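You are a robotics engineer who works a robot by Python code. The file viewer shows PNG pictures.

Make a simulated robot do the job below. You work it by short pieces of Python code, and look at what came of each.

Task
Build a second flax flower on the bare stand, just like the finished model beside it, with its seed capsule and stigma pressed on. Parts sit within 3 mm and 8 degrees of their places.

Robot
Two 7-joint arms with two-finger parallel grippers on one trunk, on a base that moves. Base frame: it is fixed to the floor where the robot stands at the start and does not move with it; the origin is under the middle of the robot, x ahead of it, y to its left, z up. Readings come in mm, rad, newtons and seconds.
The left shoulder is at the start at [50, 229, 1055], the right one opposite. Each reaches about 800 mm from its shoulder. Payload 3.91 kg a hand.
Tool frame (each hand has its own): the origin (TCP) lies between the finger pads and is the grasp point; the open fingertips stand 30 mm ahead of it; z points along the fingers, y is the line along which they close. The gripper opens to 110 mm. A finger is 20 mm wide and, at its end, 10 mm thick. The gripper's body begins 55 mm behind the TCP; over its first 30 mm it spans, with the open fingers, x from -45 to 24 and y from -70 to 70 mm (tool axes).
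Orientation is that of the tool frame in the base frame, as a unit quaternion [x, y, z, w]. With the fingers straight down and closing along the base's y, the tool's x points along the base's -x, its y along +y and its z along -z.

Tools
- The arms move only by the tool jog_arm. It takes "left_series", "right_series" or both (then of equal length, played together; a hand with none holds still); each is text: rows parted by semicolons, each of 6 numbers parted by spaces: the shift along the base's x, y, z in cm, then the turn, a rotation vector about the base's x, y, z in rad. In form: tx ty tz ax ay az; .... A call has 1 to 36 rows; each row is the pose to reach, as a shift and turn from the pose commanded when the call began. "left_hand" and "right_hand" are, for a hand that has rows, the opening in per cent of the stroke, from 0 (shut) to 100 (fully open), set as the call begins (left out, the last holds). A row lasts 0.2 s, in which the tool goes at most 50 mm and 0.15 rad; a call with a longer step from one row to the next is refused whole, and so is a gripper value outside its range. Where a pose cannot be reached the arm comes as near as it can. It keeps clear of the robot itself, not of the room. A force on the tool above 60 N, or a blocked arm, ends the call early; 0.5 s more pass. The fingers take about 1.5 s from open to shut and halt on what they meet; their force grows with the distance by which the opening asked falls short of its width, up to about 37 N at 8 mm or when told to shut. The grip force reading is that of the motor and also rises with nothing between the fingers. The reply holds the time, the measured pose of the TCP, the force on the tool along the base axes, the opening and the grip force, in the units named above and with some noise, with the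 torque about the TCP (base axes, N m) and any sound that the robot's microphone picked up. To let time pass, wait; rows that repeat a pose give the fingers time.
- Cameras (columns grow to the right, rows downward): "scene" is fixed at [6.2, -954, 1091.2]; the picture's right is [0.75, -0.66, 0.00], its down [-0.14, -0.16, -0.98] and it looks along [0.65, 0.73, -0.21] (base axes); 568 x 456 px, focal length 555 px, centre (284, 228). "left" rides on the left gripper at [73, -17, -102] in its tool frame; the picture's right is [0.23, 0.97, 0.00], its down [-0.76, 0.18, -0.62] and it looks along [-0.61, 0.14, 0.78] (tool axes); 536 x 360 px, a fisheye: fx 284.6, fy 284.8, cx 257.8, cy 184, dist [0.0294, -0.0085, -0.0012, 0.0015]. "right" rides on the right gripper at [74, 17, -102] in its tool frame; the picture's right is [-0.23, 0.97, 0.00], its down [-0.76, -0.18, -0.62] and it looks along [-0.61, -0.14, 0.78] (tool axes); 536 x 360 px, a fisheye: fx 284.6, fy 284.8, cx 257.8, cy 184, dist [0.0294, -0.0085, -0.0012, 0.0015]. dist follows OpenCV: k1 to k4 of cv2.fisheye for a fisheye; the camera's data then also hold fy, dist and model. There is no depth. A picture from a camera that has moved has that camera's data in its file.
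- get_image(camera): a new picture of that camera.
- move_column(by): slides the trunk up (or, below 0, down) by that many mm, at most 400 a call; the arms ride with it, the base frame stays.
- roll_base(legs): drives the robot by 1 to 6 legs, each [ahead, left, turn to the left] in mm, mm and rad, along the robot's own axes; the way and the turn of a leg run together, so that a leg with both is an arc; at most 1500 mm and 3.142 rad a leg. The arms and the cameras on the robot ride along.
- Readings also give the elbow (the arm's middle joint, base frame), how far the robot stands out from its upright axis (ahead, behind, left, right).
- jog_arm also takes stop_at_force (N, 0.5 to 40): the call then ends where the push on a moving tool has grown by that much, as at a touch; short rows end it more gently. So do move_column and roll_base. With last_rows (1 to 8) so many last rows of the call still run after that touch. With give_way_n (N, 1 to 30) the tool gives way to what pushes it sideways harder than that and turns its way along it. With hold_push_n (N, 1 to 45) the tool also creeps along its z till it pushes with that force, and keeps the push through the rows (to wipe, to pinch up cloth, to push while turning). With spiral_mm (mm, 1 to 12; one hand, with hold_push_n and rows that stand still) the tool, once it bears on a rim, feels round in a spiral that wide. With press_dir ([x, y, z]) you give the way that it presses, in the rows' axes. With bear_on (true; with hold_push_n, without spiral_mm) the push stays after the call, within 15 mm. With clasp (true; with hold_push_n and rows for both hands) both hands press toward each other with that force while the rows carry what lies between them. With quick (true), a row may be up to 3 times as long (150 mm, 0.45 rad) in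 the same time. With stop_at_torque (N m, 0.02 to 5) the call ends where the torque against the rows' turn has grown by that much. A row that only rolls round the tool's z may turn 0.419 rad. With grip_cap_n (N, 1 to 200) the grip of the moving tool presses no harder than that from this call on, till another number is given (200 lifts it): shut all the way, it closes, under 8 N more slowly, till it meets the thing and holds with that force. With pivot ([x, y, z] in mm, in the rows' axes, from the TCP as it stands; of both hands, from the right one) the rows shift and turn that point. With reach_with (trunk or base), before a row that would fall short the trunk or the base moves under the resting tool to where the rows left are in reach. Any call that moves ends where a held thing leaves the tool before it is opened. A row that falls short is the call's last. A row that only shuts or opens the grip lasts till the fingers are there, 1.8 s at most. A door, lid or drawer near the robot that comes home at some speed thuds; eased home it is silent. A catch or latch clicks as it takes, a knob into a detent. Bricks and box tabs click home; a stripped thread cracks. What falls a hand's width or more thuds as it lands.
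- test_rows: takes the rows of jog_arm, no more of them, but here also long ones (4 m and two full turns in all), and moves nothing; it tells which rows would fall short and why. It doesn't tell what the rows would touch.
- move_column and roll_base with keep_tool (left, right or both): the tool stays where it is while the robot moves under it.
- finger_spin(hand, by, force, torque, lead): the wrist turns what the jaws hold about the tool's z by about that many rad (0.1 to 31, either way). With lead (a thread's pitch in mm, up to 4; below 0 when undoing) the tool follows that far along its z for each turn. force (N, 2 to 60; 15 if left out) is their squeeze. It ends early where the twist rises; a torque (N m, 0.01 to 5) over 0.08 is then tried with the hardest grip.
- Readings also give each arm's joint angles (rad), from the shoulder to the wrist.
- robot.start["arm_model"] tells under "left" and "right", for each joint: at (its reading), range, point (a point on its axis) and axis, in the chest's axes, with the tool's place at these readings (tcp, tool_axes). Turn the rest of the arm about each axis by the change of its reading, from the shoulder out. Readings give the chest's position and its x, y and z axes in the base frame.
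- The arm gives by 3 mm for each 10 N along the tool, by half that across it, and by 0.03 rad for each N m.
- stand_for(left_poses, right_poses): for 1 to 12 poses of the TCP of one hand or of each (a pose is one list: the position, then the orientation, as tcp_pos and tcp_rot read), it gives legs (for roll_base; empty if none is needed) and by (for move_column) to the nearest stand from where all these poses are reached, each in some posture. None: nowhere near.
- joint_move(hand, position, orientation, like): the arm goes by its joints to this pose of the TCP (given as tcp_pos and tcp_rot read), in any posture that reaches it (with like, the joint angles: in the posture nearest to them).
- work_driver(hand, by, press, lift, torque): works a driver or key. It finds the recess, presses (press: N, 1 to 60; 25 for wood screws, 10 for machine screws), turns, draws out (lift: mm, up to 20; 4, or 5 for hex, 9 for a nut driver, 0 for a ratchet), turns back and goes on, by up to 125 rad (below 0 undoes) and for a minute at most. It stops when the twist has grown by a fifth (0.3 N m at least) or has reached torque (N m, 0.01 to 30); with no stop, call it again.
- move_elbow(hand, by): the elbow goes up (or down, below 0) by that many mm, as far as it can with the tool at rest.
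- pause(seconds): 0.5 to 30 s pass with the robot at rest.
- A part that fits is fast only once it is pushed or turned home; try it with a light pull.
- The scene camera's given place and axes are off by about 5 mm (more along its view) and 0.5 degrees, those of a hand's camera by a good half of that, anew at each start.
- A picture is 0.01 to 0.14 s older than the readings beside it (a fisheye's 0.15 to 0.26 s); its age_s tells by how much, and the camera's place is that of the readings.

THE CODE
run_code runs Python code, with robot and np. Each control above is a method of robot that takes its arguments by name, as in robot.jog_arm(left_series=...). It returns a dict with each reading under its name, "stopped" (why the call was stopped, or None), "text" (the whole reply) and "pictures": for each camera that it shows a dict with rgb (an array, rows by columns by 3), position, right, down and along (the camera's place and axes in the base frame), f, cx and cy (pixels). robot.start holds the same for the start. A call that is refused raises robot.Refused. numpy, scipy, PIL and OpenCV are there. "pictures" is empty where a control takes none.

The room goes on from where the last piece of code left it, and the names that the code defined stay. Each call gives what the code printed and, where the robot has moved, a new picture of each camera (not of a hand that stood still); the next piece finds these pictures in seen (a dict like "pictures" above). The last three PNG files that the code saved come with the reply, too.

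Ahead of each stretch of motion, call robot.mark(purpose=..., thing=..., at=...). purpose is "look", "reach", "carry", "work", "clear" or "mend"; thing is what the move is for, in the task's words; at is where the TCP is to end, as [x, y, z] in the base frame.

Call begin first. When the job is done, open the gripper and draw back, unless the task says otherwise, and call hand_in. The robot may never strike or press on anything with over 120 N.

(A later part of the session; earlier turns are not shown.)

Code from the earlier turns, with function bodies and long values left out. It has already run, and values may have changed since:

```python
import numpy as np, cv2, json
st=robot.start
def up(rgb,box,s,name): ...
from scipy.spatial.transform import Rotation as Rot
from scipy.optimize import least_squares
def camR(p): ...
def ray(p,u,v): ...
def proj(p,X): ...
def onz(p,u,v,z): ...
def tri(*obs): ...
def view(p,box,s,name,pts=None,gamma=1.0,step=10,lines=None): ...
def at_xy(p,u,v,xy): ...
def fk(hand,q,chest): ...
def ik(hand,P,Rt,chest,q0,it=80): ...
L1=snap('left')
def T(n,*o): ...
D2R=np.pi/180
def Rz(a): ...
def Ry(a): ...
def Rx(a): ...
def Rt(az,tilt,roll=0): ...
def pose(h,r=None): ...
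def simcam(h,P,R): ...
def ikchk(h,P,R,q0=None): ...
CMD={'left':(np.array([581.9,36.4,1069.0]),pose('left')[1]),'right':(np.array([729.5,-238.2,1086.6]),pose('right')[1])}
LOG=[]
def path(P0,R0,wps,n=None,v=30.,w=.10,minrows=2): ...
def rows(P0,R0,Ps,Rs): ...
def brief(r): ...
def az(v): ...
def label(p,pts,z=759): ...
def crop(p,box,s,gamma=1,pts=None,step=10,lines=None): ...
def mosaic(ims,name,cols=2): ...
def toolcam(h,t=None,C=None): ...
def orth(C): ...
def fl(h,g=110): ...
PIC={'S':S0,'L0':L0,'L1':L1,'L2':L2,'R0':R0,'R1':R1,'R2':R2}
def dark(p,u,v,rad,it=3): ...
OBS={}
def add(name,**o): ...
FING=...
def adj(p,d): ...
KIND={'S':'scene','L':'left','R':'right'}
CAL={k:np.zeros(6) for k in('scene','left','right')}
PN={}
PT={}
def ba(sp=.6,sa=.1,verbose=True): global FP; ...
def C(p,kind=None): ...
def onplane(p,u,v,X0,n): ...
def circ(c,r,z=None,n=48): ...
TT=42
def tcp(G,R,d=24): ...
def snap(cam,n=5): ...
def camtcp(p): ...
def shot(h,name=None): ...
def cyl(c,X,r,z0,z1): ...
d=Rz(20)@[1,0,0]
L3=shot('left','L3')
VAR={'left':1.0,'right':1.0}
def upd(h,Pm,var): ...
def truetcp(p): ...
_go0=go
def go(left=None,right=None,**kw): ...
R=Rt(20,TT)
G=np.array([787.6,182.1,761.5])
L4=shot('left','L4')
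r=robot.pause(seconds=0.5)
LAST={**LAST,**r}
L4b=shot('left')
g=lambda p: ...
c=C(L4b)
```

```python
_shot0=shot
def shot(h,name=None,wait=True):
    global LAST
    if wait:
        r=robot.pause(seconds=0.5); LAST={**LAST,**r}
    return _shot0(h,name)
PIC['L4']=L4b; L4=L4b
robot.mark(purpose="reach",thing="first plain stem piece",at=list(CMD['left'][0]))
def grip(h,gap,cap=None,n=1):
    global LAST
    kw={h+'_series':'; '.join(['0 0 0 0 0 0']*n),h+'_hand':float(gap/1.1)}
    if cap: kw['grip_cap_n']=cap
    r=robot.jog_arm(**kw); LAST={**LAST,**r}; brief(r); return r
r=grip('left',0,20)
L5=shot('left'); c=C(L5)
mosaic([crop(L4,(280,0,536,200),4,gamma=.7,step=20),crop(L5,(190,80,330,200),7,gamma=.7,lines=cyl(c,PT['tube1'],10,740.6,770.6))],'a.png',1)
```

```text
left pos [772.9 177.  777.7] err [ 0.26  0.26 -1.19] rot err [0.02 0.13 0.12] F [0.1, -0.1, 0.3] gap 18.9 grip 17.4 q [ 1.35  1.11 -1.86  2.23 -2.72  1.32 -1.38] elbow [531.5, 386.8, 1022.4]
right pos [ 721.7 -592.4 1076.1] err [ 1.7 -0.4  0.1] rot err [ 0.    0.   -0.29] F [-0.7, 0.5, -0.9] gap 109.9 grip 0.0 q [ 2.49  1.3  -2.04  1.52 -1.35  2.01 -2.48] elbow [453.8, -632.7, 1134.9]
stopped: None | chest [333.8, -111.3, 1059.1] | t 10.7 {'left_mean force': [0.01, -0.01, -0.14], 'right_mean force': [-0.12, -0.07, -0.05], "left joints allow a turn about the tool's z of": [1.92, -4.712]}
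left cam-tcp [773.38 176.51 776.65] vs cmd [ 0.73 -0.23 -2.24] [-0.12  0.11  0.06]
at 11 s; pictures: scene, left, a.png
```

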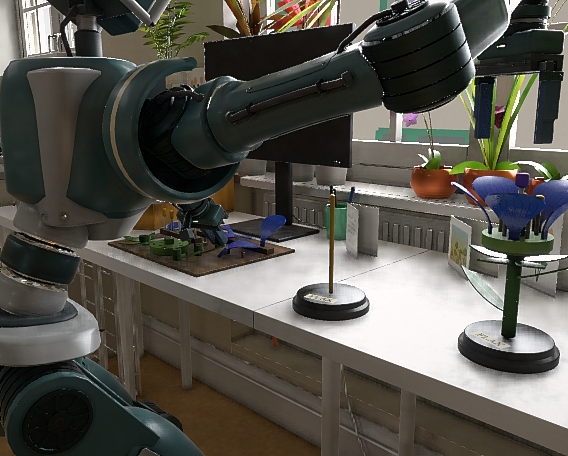

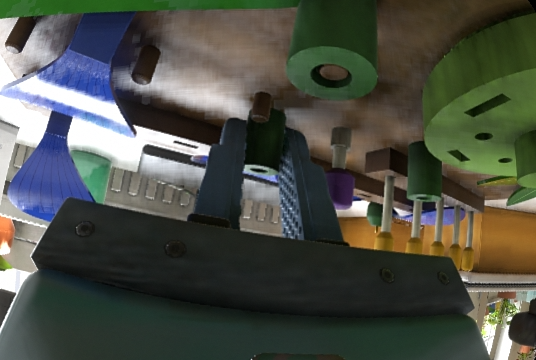

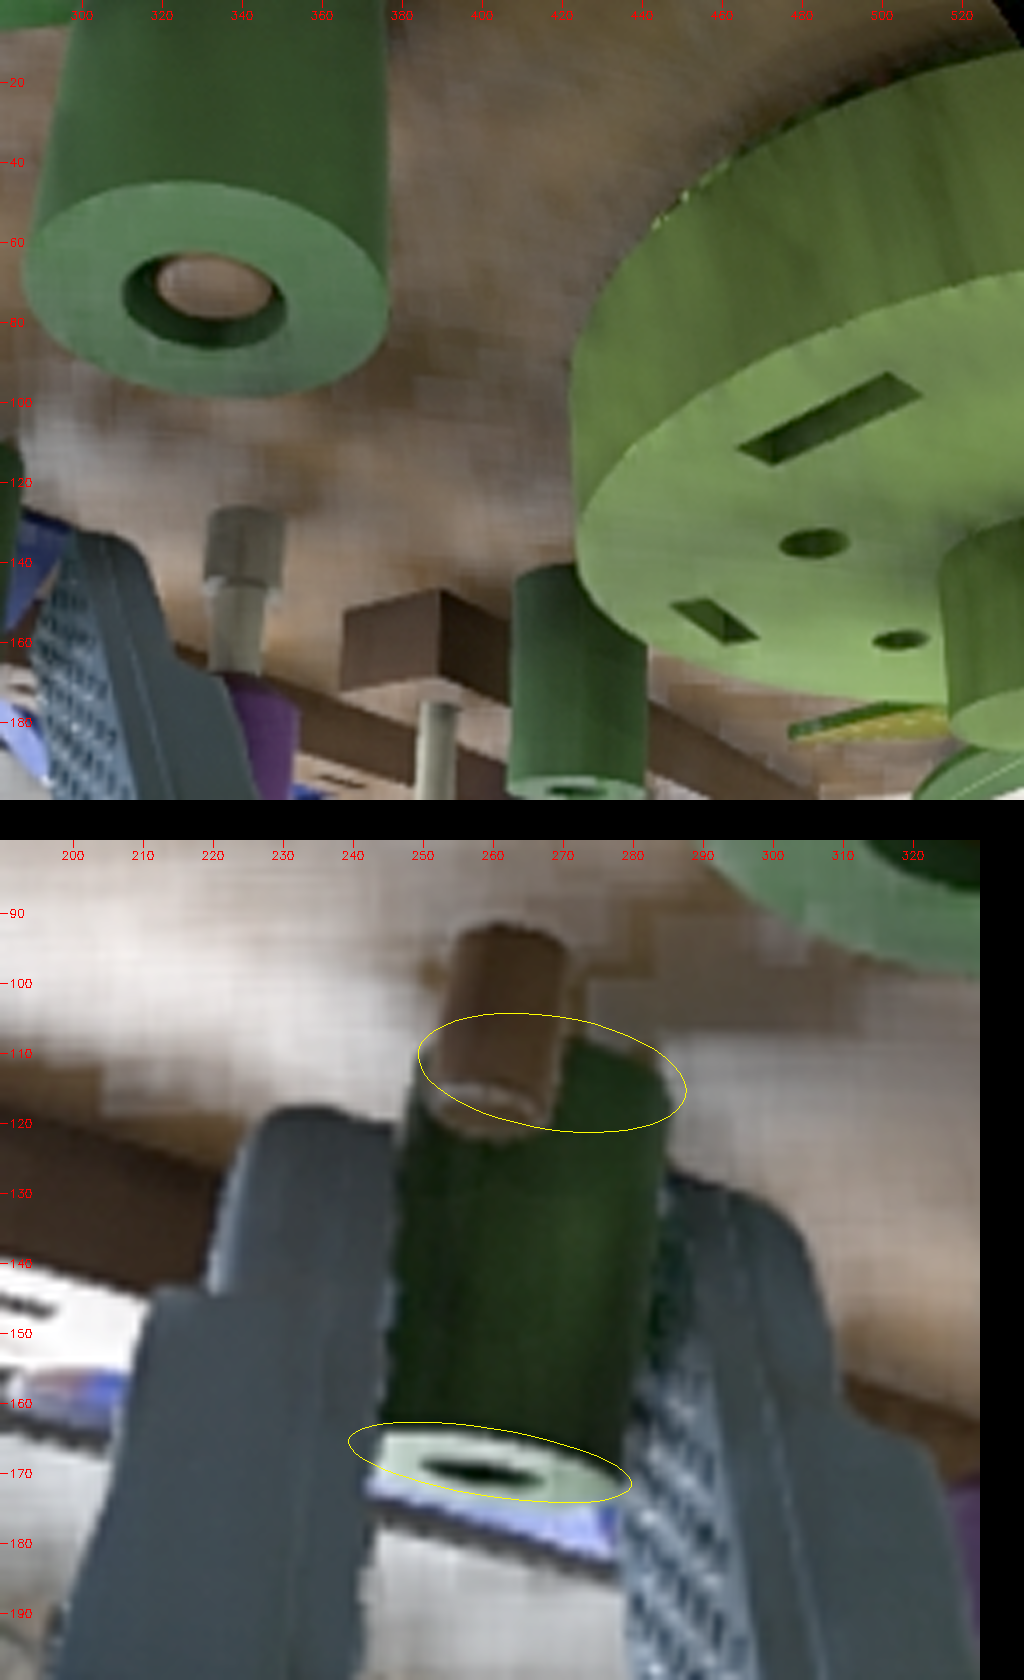

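```python
for n,uv in dict(tube1=(258.5,170),leafB=(330.7,75),dh5=(483,135.2),dh4=(504.7,159.3),ds5=(486.8,104),ds4=(458.2,154.7),tube2=(423.3,197.2),sep1=(476.5,183.5)).items(): add(n,L4=uv)
SIG={'L2':2.5,'R2':2.5,'L3':2.5,'L1':1.2,'R1':1.2}
import inspect
def ba(sp=.8,sa=.12,verbose=True):
    global FP
    names=[n for n in OBS if len(OBS[n])>1]; pk=[k for k in PIC if k[0]!='S' and any(k in OBS[n] for n in names)]
    X0=[PT[n] if n in PT else tri(*[(C(PIC[k]),*uv) for k,uv in OBS[n].items()])[0] for n in names]
    ks=[k for k in PIC if any(k in OBS[n] for n in names)]
    idx={k:[i for i,n in enumerate(names) if k in OBS[n]] for k in ks}
    uvs={k:np.array([OBS[names[i]][k] for i in idx[k]]) for k in idx}
    def un(x):
        cal=dict(zip(('scene','left','right'),x[:18].reshape(3,6))); fp=x[18:21]
        pn=dict(zip(pk,x[21:21+6*len(pk)].reshape(-1,6))); X=x[21+6*len(pk):].reshape(-1,3); return cal,fp,pn,X
    def f(x,rep=False):
        cal,fp,pn,X=un(x); o=[]
        for k in idx:
            c=adj(PIC[k],cal[KIND[k[0]]]+pn.get(k,0)); e=proj(c,X[idx[k]])-uvs[k]
            if rep: print(k,'rms',np.sqrt((e**2).mean()).round(2),[(names[i],ee.round(1).tolist()) for i,ee in zip(idx[k],e) if np.abs(ee).max()>.8],pn.get(k,''))
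            o.append(e.ravel()/.35)
        for h in FING:
            c=adj(toolcam(h),cal[h]); e=np.array([proj(c,[a*(1+fp[2]/10),s*(55+fp[0]),30+fp[1]])-uv for (a,s),uv in FING[h]])
            o.append(e.ravel()/.4)
        o+=[cal['scene']/[4,4,7,.4,.4,.4],cal['left']/[2.5,2.5,2.5,.25,.25,.25],cal['right']/[2.5,2.5,2.5,.25,.25,.25],fp/[.8,.8,.5]]
        o+=[pn[k]/([SIG.get(k,sp)]*3+[sa*SIG.get(k,sp)/sp]*3) for k in pk]
        return np.concatenate(o)
    x0=np.r_[CAL['scene'],CAL['left'],CAL['right'],FP,np.concatenate([PN.get(k,np.zeros(6)) for k in pk]),np.ravel(X0)]
    s=least_squares(f,x0,loss='soft_l1',f_scale=2.,max_nfev=12)
    cal,FP,pn,X=un(s.x); CAL.update(cal); PN.update(pn); PT.update(dict(zip(names,X)))
    if verbose: f(s.x,True); print(CAL,FP,s.cost)
ba()
for n in('tube1','tube2','hub','calyx','leafA','leafB','rodfoot','rodtop','bcNR','stigma'): print(n,PT[n])
P4,R4=truetcp(L4); print(P4)
INH=R4.T@(PT['tube1']-P4); AX=R4.T@[0,0,1]; print('tube top in tool',INH,AX)
```

```text
S rms 0.13 [] 
L0 rms 0.07 [] [ 0.09  0.16 -0.12  0.02 -0.01  0.03]
L1 rms 0.12 [] [-0.33  0.12 -0.15 -0.12  0.04  0.07]
L2 rms 0.1 [] [ 0.06 -1.44  0.44 -0.08  0.09  0.03]
R0 rms 0.22 [] [ 0.16 -0.38  0.16 -0.02 -0.01 -0.09]
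R1 rms 0.17 [] [ 0.16 -0.36 -0.14  0.01 -0.    0.01]
R2 rms 0.01 [] [ 0.03  0.55  0.16  0.1  -0.   -0.02]
L3 rms 0.15 [] [-0.21  1.53  0.84 -0.28  0.06 -0.29]
L4 rms 0.1 [] [ 0.26 -0.82 -0.66  0.02 -0.05  0.08]
{'scene': array([-1.03,  1.8 ,  2.93, -0.02,  0.08, -0.2 ]), 'left': array([-0.94, -0.58,  3.56, -0.09,  0.07,  0.14]), 'right': array([ 1.29, -0.45, -0.08,  0.13, -0.1 ,  0.21])} [ 0.44  0.13 -0.37] 30.88809307404579
tube1 [787.73 182.15 770.5 ]
tube2 [743.77 262.66 770.16]
hub [673.58 230.25 773.59]
calyx [668.23 352.05 759.77]
leafA [646.59 149.76 767.08]
leafB [705.95 151.74 767.8 ]
rodfoot [ 706.42 -287.24  758.32]
rodtop [ 706.88 -286.67  938.06]
bcNR [618.4   25.58 737.7 ]
stigma [770.88 219.44 781.19]
[772.56 176.46 776.1 ]
tube top in tool [-8.32  0.14 14.99] [-0.67 -0.   -0.74]
at 11 s; pictures: none, as the robot has not moved
```

```python
ROD=PT['rodtop'].copy()
R1_=Rt(-45,TT); top=ROD+[0,0,42]; P=top-R1_@INH
P0,R0_=CMD['left']
w=[(P0+[-1,0,25],R0_),(P0+[-25,-50,110],Rt(10,TT)),(P+[-8,70,12],Rt(-36,TT)),(P,R1_)]
go(left=w,test=True)
robot.mark(purpose="carry",thing="first plain stem piece onto the rod",at=list(P-[0,0,190]))
r=go(left=w)
L6=shot('left','L6'); S6=snap('scene',8); c=C(L6)
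P6,R6=truetcp(L6); tt=P6+R6@INH; print('tube top',tt)
def rodl(c,r=4,z0=860): return [proj(c,circ(ROD,r,ROD[2]-2)),proj(c,circ(ROD,r,z0))]
view(L6,(200,0,340,200),7,'a.png',gamma=.7,lines=cyl(c,tt,9.7,tt[2]-30,tt[2])+rodl(c))
cs=C(S6,'scene')
mosaic([crop(S6,(300,150,360,215),12,gamma=.6),crop(S6,(300,150,360,215),12,gamma=.6,lines=cyl(cs,tt,9.7,tt[2]-30,tt[2])+rodl(cs,z0=910))],'b.png')
```

```text
22 rows: every row is in reach
left pos [ 696.  -275.1  984.8] err [ 0.68  0.21 -0.83] rot err [ 0.07 -0.11  0.1 ] F [-0.9, 0.2, 0.5] gap 18.9 grip 17.7 q [ 1.77  0.01 -1.5   1.92 -2.04  1.28 -1.91] elbow [688.2, 102.9, 1122.8]
right pos [ 722.1 -591.6 1076.6] err [2.1 0.4 0.6] rot err [ 0.    0.   -0.29] F [-0.3, 0.5, 1.1] gap 109.9 grip 0.0 q [ 2.49  1.3  -2.03  1.52 -1.35  2.01 -2.48] elbow [453.8, -632.7, 1134.9]
stopped: None | chest [333.8, -111.2, 1058.6] | t 16.1 {"left joints allow a turn about the tool's z of": [1.222, -4.189]}
left cam-tcp [ 695.72 -275.41  984.77] vs cmd [ 0.22 -0.16 -0.65] [-0.01 -0.05  0.1 ]
tube top [ 707.31 -286.76  979.21]
at 17 s; pictures: scene, left, a.png, b.png
```

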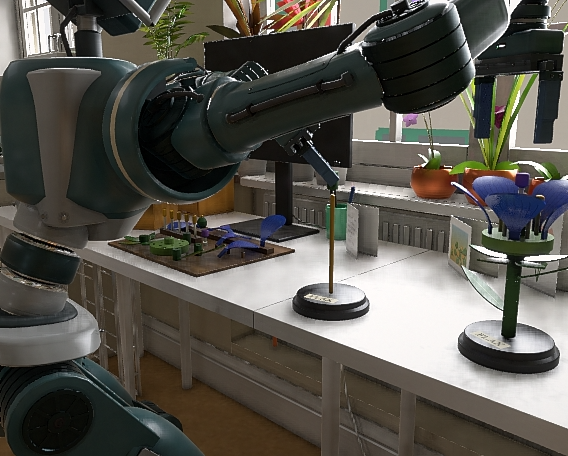

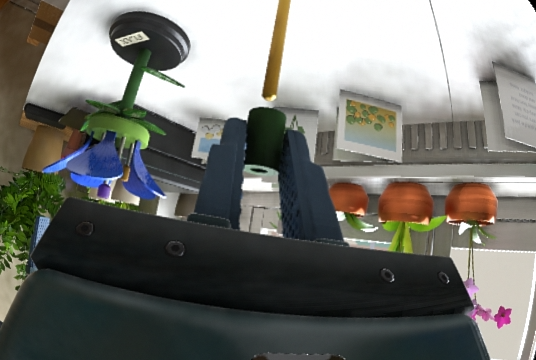

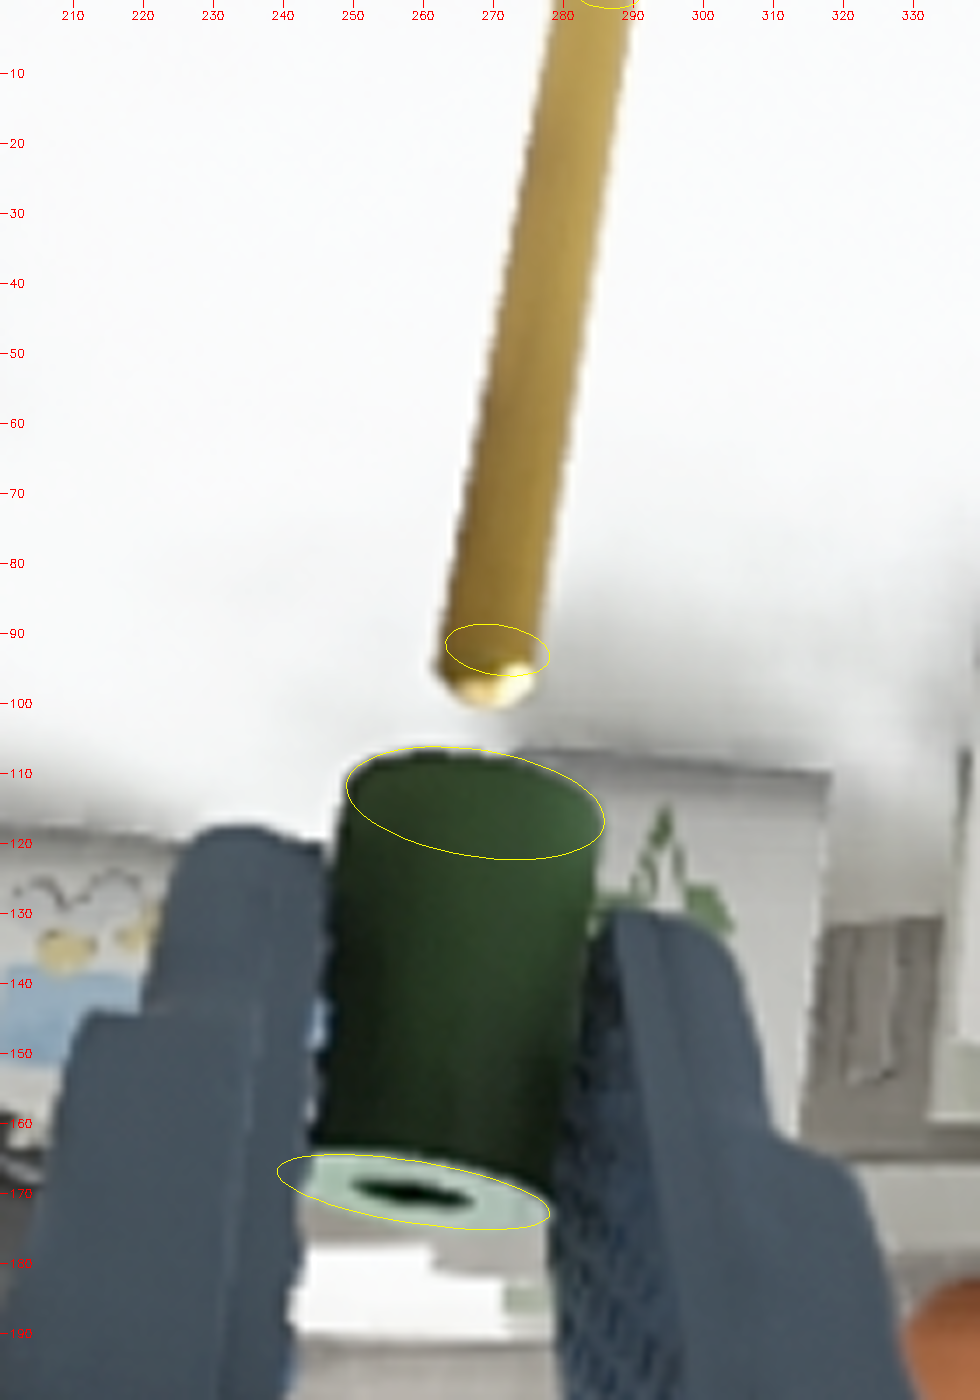

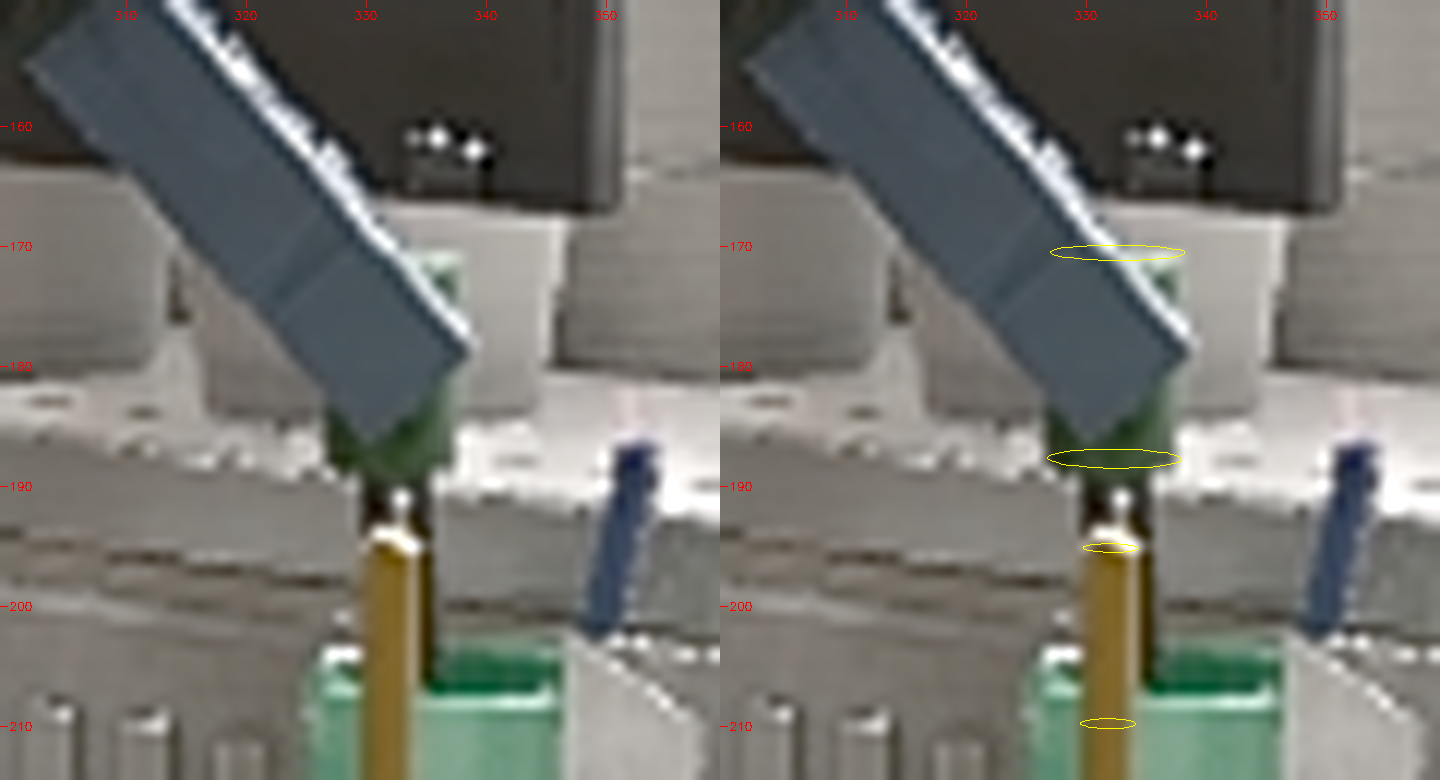

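```python
P0,R0_=CMD['left']
P1=P0-0.4*R0_[:,1]
r=go(left=[(P1+[0,0,-6],R0_),(P1+[0,0,-50],R0_)],v=5,stop_at_force=4)
print(r['text'][:300])
```

```text
left pos [ 696.6 -275.5  934.4] err [ 1.38  0.03 -1.01] rot err [0.08 0.   0.19] F [0.5, 0.3, -0.5] gap 18.9 grip 17.8 q [ 1.7   0.01 -1.6   1.94 -2.17  1.23 -1.85] elbow [691.2, 101.1, 1096.5]
right pos [ 722.1 -591.7 1076.5] err [2.1 0.3 0.5] rot err [ 0.    0.   -0.29] F [-0.5, -1.1, -0.4] gap 109.9 grip 0.0 q [ 2.49  1.3  -2.03  1.52 -1.35  2.01 -2.48] elbow [453.8, -632.7, 1134.9]
stopped: None | chest [333.8, -111.3, 1058.6] | t 19.5 {"left joints allow a turn about the tool's z of": [1.745, -5.585]}
clock: 19.5
left_tcp_pos: [696.6, -275.5, 934.4]
left_tcp_rot: [0.356, 0.863, -0.136, 0.331]
left_contact_force: [0.5, 0.3, -0.5]
left_ft_torque: [0.0, -0.01, 0.02]
left_finger_gap: 18.9
left_grasp_force: 17.8
left_joint angles: [1.695, 0.007, -1.604, 1.943, -2.169, 1.234, -1.848]
left_elbow: [691.2
at 20 s; pictures: scene, left
```

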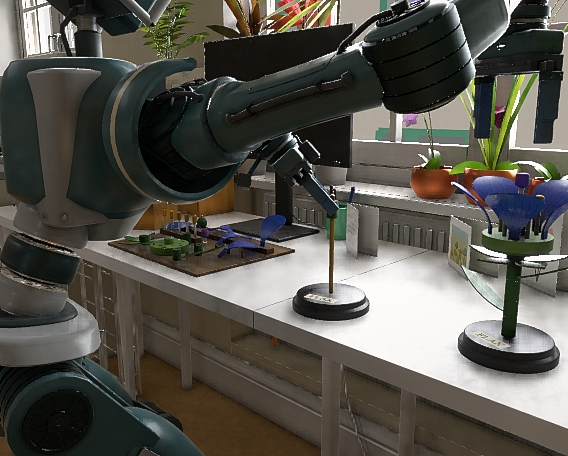

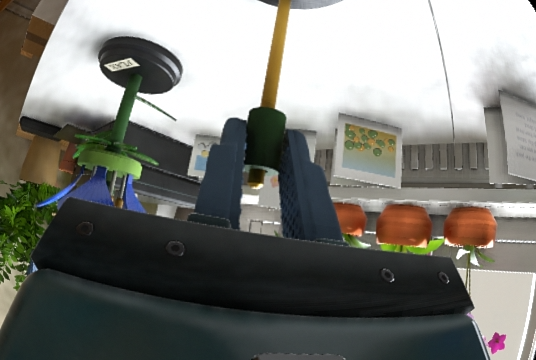

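```python
view(seen['scene'],(230,120,350,230),10,'a.png',gamma=.6)
P0,R0_=CMD['left']
r=go(left=[(P0+[-.2,-.2,-132],R0_)],v=8,stop_at_force=5)
if not r['stopped']:
    P0,R0_=CMD['left']; r=go(left=[(P0+[0,0,-11],R0_)],v=1.6,stop_at_force=2.5)
L7=shot('left'); P7,R7=truetcp(L7); print('tube top',P7+R7@INH)
view(L7,(170,40,370,220),6,'b.png',gamma=.6)
```

```text
left pos [ 698.  -275.5  802.6] err [ 2.63  0.23 -0.55] rot err [0.08 0.   0.19] F [-0.9, 0.5, -0.2] gap 18.9 grip 17.7 q [ 1.47 -0.03 -1.86  1.87 -2.51  1.11 -1.72] elbow [689.7, 89.8, 1020.4]
right pos [ 722.  -591.7 1076.5] err [2.  0.3 0.5] rot err [ 0.    0.   -0.29] F [-0.3, 0.4, -0.2] gap 109.9 grip 0.1 q [ 2.49  1.3  -2.03  1.52 -1.35  2.01 -2.48] elbow [453.8, -632.7, 1134.9]
stopped: None | chest [333.7, -111.3, 1058.6] | t 25.3 {"left joints allow a turn about the tool's z of": [1.92, -5.411]}
left pos [ 694.2 -276.3  796.9] err [0. 0. 0.] rot err [0. 0. 0.] F [-0.2, 0.3, 0.0] gap 18.9 grip 17.3 q [ 1.45 -0.03 -1.88  1.86 -2.53  1.11 -1.71] elbow [691.5, 89.9, 1014.6]
right pos [ 722.  -591.7 1076.5] err [2.  0.3 0.5] rot err [ 0.    0.   -0.29] F [0.6, -0.3, 0.0] gap 109.9 grip 0.0 q [ 2.49  1.3  -2.03  1.52 -1.35  2.01 -2.48] elbow [453.8, -632.7, 1134.9]
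stopped: stopped in row 9 (left hand): the force on the tool changed by as much as was asked; the commanded pose now lies on the row's line, as far along as the tool got | chest [334.9, -111.0, 1058.7] | t 27.5 {"left joints allow a turn about the tool's z of": [1.92, -5.411], 'stopped in row 9 (left hand)': "the force on the tool changed by as much as was asked; the commanded pose now lies on the row's line, as far along as the tool got"}
left cam-tcp [ 696.52 -277.3   795.03] vs cmd [ 2.32 -1.   -1.87] [-0.1   0.04 -0.04]
tube top [ 708.09 -288.65  789.45]
at 28 s; pictures: scene, left, a.png, b.png
```

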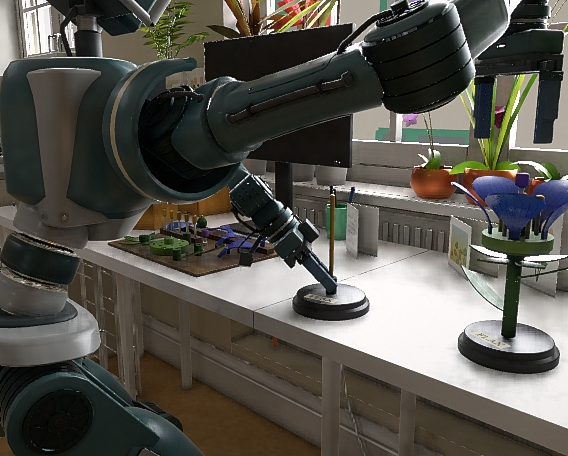

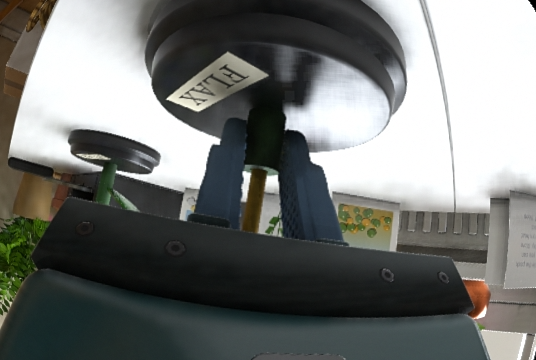

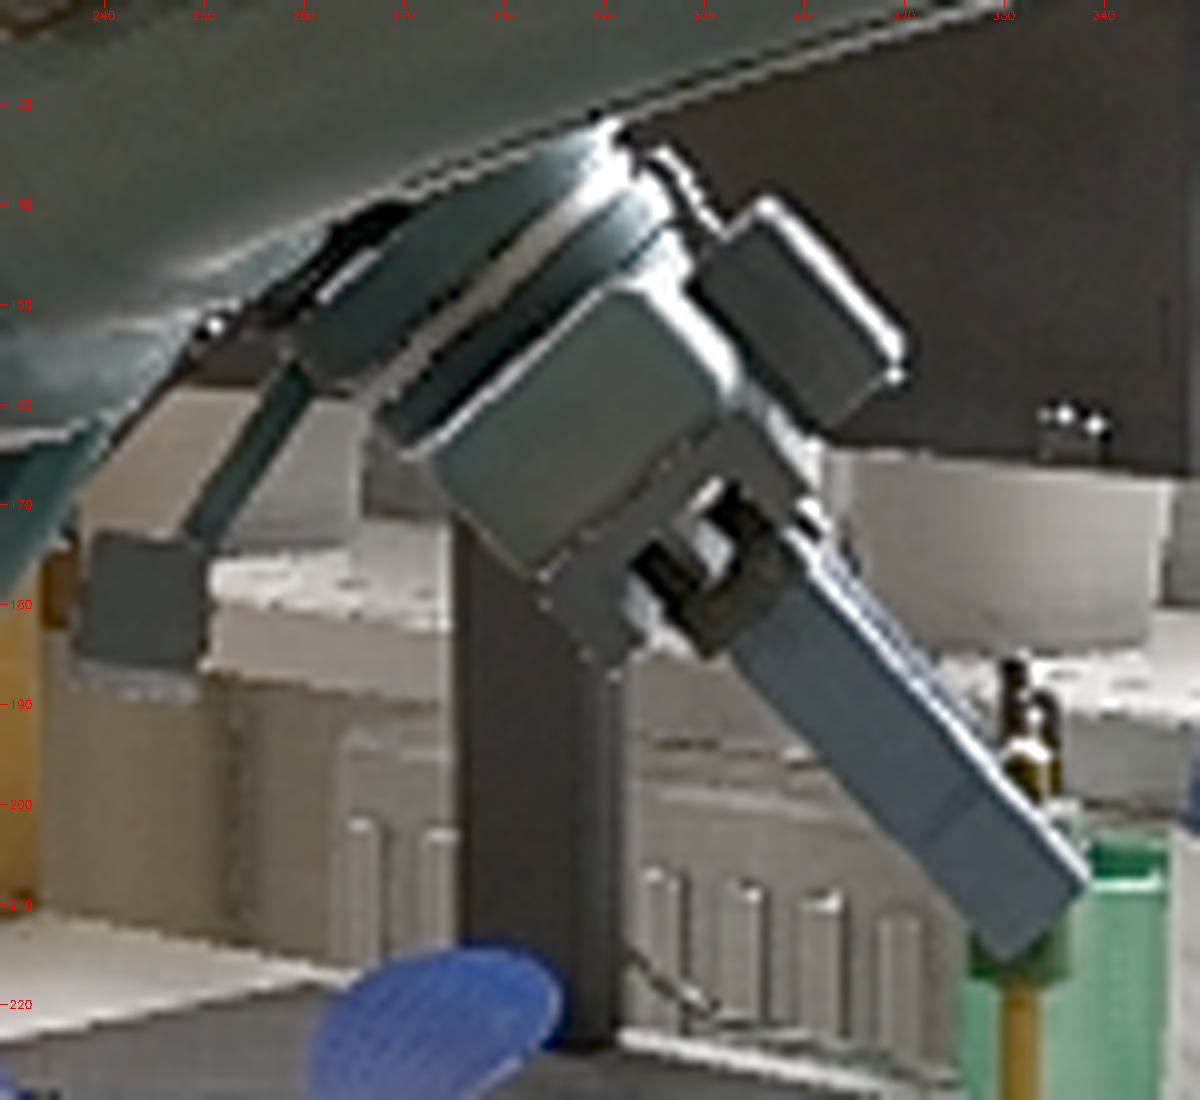

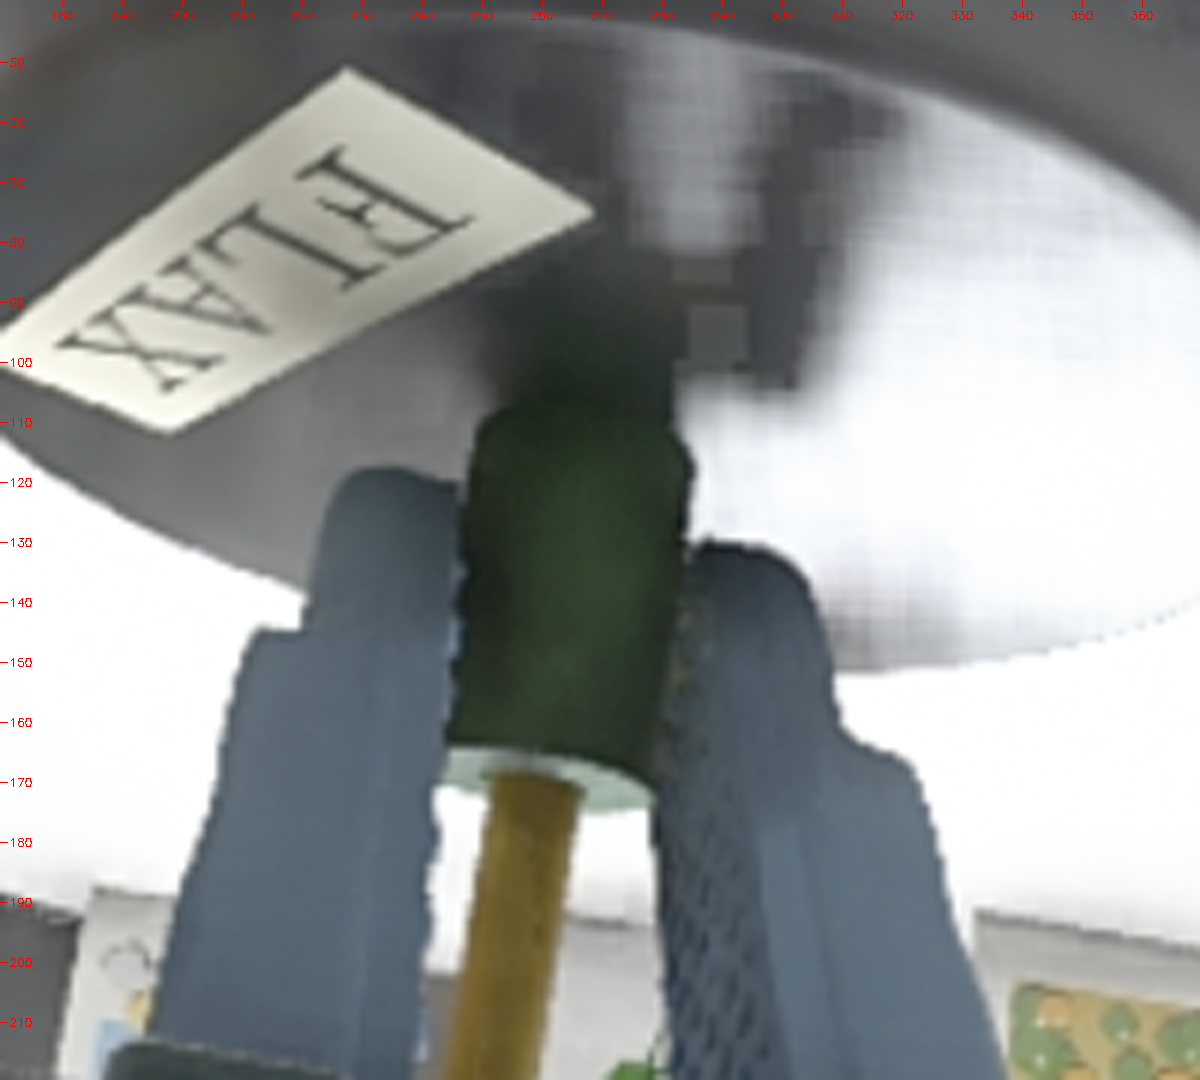

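```python
CMD['left']=(np.array([695.6,-275.7,796.0]),CMD['left'][1]); VAR['left']=.3
def go(left=None,right=None,**kw):
    old=dict(CMD)
    r=_go0(left=left,right=right,**kw)
    if kw.get('test'): return r
    for h,x in(('left',left),('right',right)):
        if x is None: continue
        if r['stopped']:
            Ps,Rs=path(*old[h],x,400); Ps=np.r_[[old[h][0]],Ps]; Rs=np.r_[[old[h][1]],Rs]
            Pm,Rm=pose(h,r); da=(Rot.from_matrix(Rs)*Rot.from_matrix(Rm).inv()).magnitude()
            i=np.argmin(np.linalg.norm(Ps-Pm,axis=1)**2+(da*150)**2); CMD[h]=(Ps[i],Rs[i]); VAR[h]+=.3
            print('cmd now',CMD[h][0])
        else:
            VAR[h]+=.02
            if np.linalg.norm(r[h+'_contact_force'])<2: upd(h,r[h+'_tcp_pos'],1.6)
    return r
tipA=onz(C(L1),256,94.5,783.3); azA=az(tipA-PT['leafA']); azB=az(PT['leafBtip']-PT['leafB']); print(tipA,azA,azB,np.linalg.norm((tipA-PT['leafA'])[:2]),np.linalg.norm((PT['leafBtip']-PT['leafB'])[:2]))
c=C(L7); print('label dir',az(onz(c,227.5,51,758.5)-onz(c,167.5,98.5,758.5)),az(onz(c,269,75,758.5)-onz(c,197.5,112,758.5)),az(PT['lab2']+PT['lab3']-PT['lab1']-PT['lab4']))
def chain(h,wps,v=150,w=.5):
    Ps,Rs=path(*CMD[h],wps,36); t=robot.test_rows(**{h+'_series':rows(*CMD[h],Ps,Rs)})['text']; return t
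P0,R0_=CMD['left']
for azb in(80,97,110):
    psi=azA-azb; azs=105.5-psi-360
    Rb=Rt(azb,TT);Rs=Rt(azs,TT); Pb=tcp([*PT['leafA'][:2],759],Rb); Ps=tcp([*ROD[:2],970],Rs)
    w=[(P0+[-30,30,30],R0_),((650,-60,880),Rt(azb/2-20,TT)),(Pb+[0,0,50],Rb),(Pb,Rb),(Pb+[0,0,80],Rb),((680,-80,960),Rt((azb+azs)/2,TT)),(Ps,Rs),(Ps-[0,0,165],Rs)]
    print(azb,azs,chain('left',w))
view(L6,(30,0,210,215),6,'a.png',gamma=.6)
```

```text
[652.27  46.38 783.3 ] -86.85668458080937 -86.73689271873508 103.53476800279373 103.06592859673414
label dir 106.07361554768677 105.50337670459109 105.74183233662004
80 -87.64331541919063 left hand would fall short: row 33, 34 (row 33: joint 7 at its end (1 is at the shoulder); short by 30.0 mm and 0.017 rad; another posture of the arm reaches the last pose; with reach_with the robot looks for a place from which the rows are in reach)
97 -70.64331541919063 every row is in reach
110 -57.64331541919063 every row is in reach
at 28 s; pictures: scene, a.png
```

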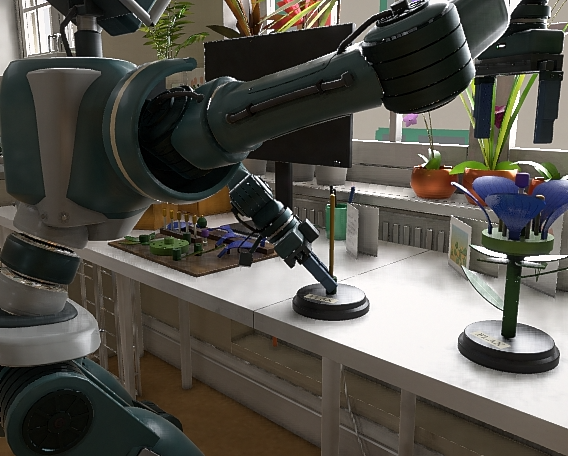

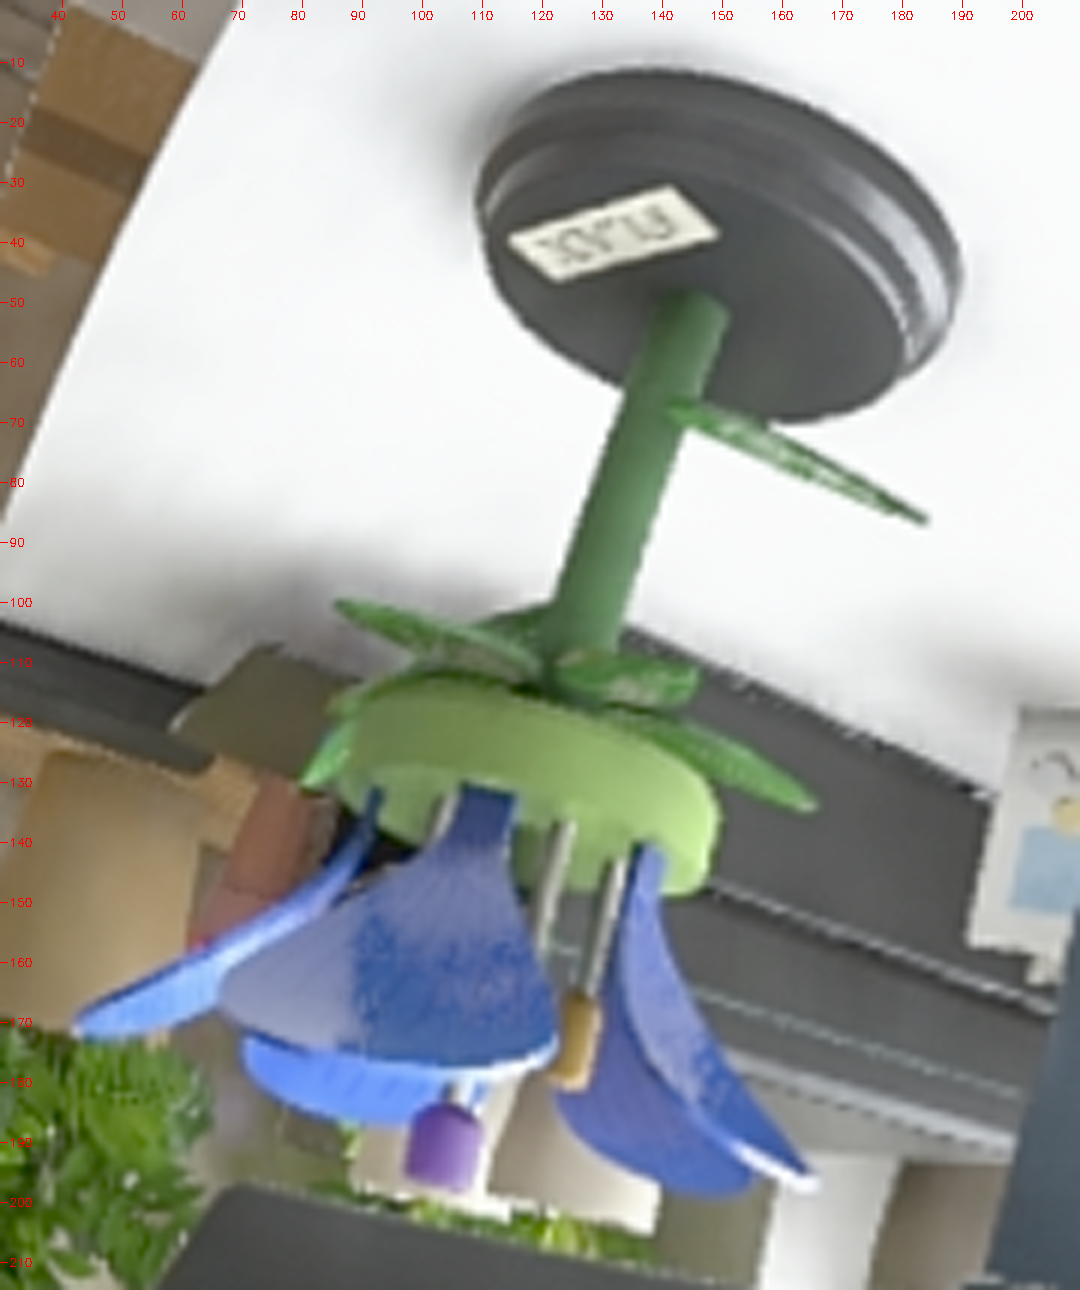

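```python
def _go0(left=None,right=None,lg=None,rg=None,v=30.,w=.10,minrows=2,hold=0,lead=0,test=False,quiet=False,**kw):
    global LAST
    W={h:x for h,x in(('left',left),('right',right)) if x is not None}
    n=min(36-hold-lead,max(path(*CMD[h],x,None,v,w,minrows) for h,x in W.items()))
    a={}
    for h,x in W.items():
        Ps,Rs=path(*CMD[h],x,n,v,w)
        Ps=[CMD[h][0]]*lead+list(Ps)+[Ps[-1]]*hold; Rs=[CMD[h][1]]*lead+list(Rs)+[Rs[-1]]*hold
        a[h+'_series']=rows(*CMD[h],Ps,Rs)
    if test:
        t=robot.test_rows(**a)['text']; print(n,'rows:',t); return t
    if lg is not None: a['left_hand']=float(np.clip(lg/1.1,0,100))
    if rg is not None: a['right_hand']=float(np.clip(rg/1.1,0,100))
    r=robot.jog_arm(**a,**kw); LAST={**LAST,**r}
    for h,x in W.items():
        CMD[h]=pose(h,r) if r['stopped'] else (np.array(x[-1][0],float),x[-1][1])
    LOG.append((dict(CMD),{k:v for k,v in r.items() if k!='pictures'}))
    if not quiet: brief(r,W)
    return r
def brief(r,W=('left','right')):
    for h in W:
        P,R=pose(h,r)
        print(h,'pos',P,'err',P-CMD[h][0],'rot err',(Rot.from_matrix(R@CMD[h][1].T).as_rotvec(degrees=True)),'F',r[h+'_contact_force'],r.get(h+'_mean force',''),'gap',r[h+'_finger_gap'],'grip',r[h+'_grasp_force'],'q',np.round(r[h+'_joint angles'],2),'elbow',r[h+'_elbow'])
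    print('stopped:',r['stopped'],'| chest',r.get('chest position'),'| t',r.get('clock'),{k:v for k,v in r.items() if k not in st and k!='pictures' and 'joints allow' not in k and 'mean force' not in k and not k.startswith('stopped')})
def dirv(a): return np.array([np.cos(a*D2R),np.sin(a*D2R),0])
P0,R0_=CMD['left']
robot.mark(purpose="clear",thing="first plain stem piece",at=list(P0-38*dirv(-45)+[0,0,30]))
r=go(left=[(P0-38*dirv(-45)+[0,0,30],R0_)],lg=32,lead=2,v=20)
Rb=Rt(110,TT); G=np.array([*PT['leafA'][:2],759.]); pre=tcp(G,Rb)+[0,0,36]-8*dirv(110)
w=[((690,-130,890),Rt(0,TT-5)),((690,40,885),Rt(75,TT)),(pre,Rb)]
go(left=w,test=True,w=.12)
robot.mark(purpose="reach",thing="lower leaf piece",at=list(tcp(G,Rb)))
r=go(left=w,w=.12)
L8=shot('left','L8'); c=C(L8)
view(L8,(170,0,370,200),6,'a.png',gamma=.7,lines=cyl(c,PT['leafA'],9.7,741.5,767))
```

```text
left pos [ 667.3 -249.2  825.9] err [-1.43 -0.37 -0.1 ] rot err [-0.19 -0.08  0.04] F [-1.1, -0.7, 0.0]  gap 32.2 grip 0.1 q [ 1.5   0.03 -1.84  2.05 -2.51  1.21 -1.66] elbow [693.4, 110.5, 1033.1]
stopped: None | chest [335.0, -111.0, 1058.8] | t 29.9 {}
26 rows: every row is in reach
left pos [655.5 125.7 812.6] err [ 0.68 -1.45 -0.24] rot err [ 0.2  -0.09  0.11] F [-0.5, -1.0, 0.0]  gap 32.2 grip 0.1 q [ 1.87  0.48 -2.28  2.05 -1.42  1.66  0.22] elbow [657.5, 246.8, 1130.1]
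stopped: None | chest [333.3, -109.0, 1059.6] | t 35.5 {}
left cam-tcp [655.18 125.29 812.34] vs cmd [ 0.26 -1.64 -0.46] [ 0.14 -0.2  -0.23]
at 36 s; pictures: scene, left, a.png
```

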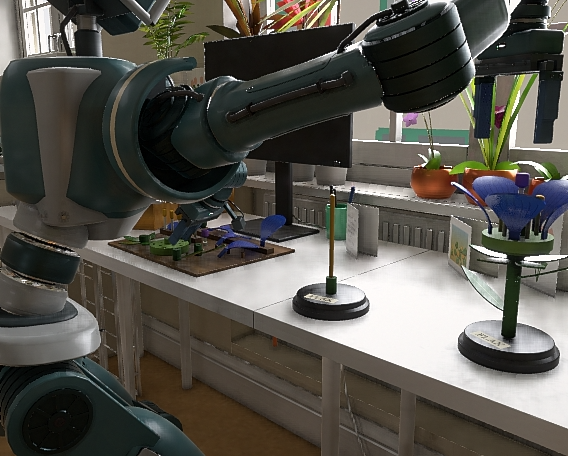

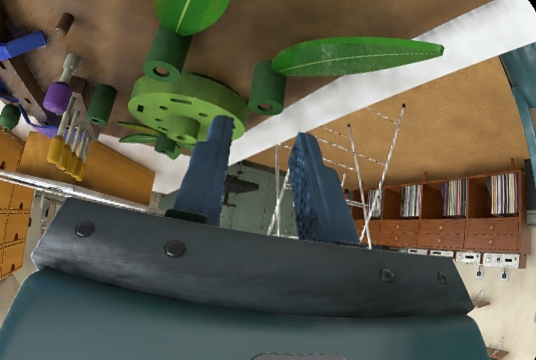

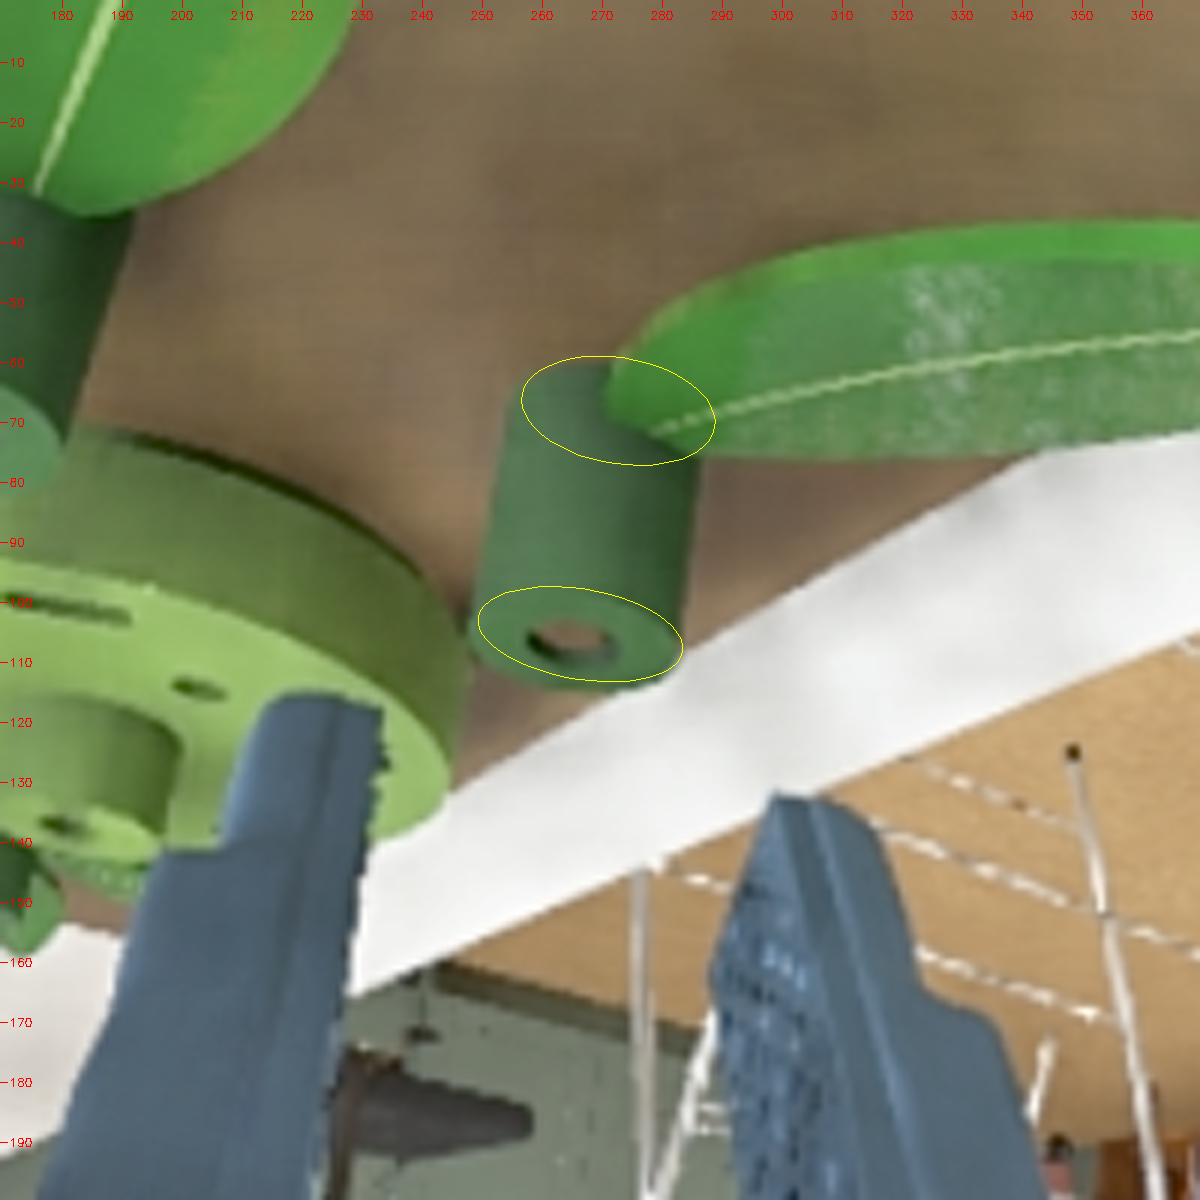

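```python
def locate(name,obs,sp=1.2,sa=.12,setcmd=True):
    p=PIC[name]; h=p['kind']; X=np.array([PT[n] for n in obs]); uv=np.array(list(obs.values()),float)
    f=lambda d:np.r_[(proj(adj(p,CAL[h]+d),X)-uv).ravel()/.5,d/[sp,sp,sp,sa,sa,sa]]
    s=least_squares(f,np.zeros(6),loss='soft_l1',f_scale=2); PN[name]=s.x
    print('locate',s.x,'res',(s.fun[:-6]*.5).round(1))
    for n,u in obs.items(): OBS.setdefault(n,{})[name]=tuple(u)
    P,R=truetcp(p); print('true tcp',P,'cmd',CMD[h][0],Rot.from_matrix(R@CMD[h][1].T).as_rotvec(degrees=True))
    if setcmd: CMD[h]=(P,CMD[h][1]); VAR[h]=.1
for n in('leafB','tube2','hub','dh1','dh2','stigma'): print(n,proj(c,PT[n]))
print(dark(L8,94,120,4),dark(L8,180,137,4),dark(L8,203,114.3,6))
view(L8,(40,40,200,170),8,'a.png',gamma=.7)
```

```text
leafB [163.25  71.09]
tube2 [ 96.38 118.99]
hub [181.59 135.32]
dh1 [203.07 112.05]
dh2 [215.18 128.6 ]
stigma [ 54.12 106.23]
(np.float64(94.72), np.float64(120.15)) (np.float64(179.59), np.float64(137.16)) (np.float64(202.12), np.float64(114.45))
at 36 s; pictures: a.png
```

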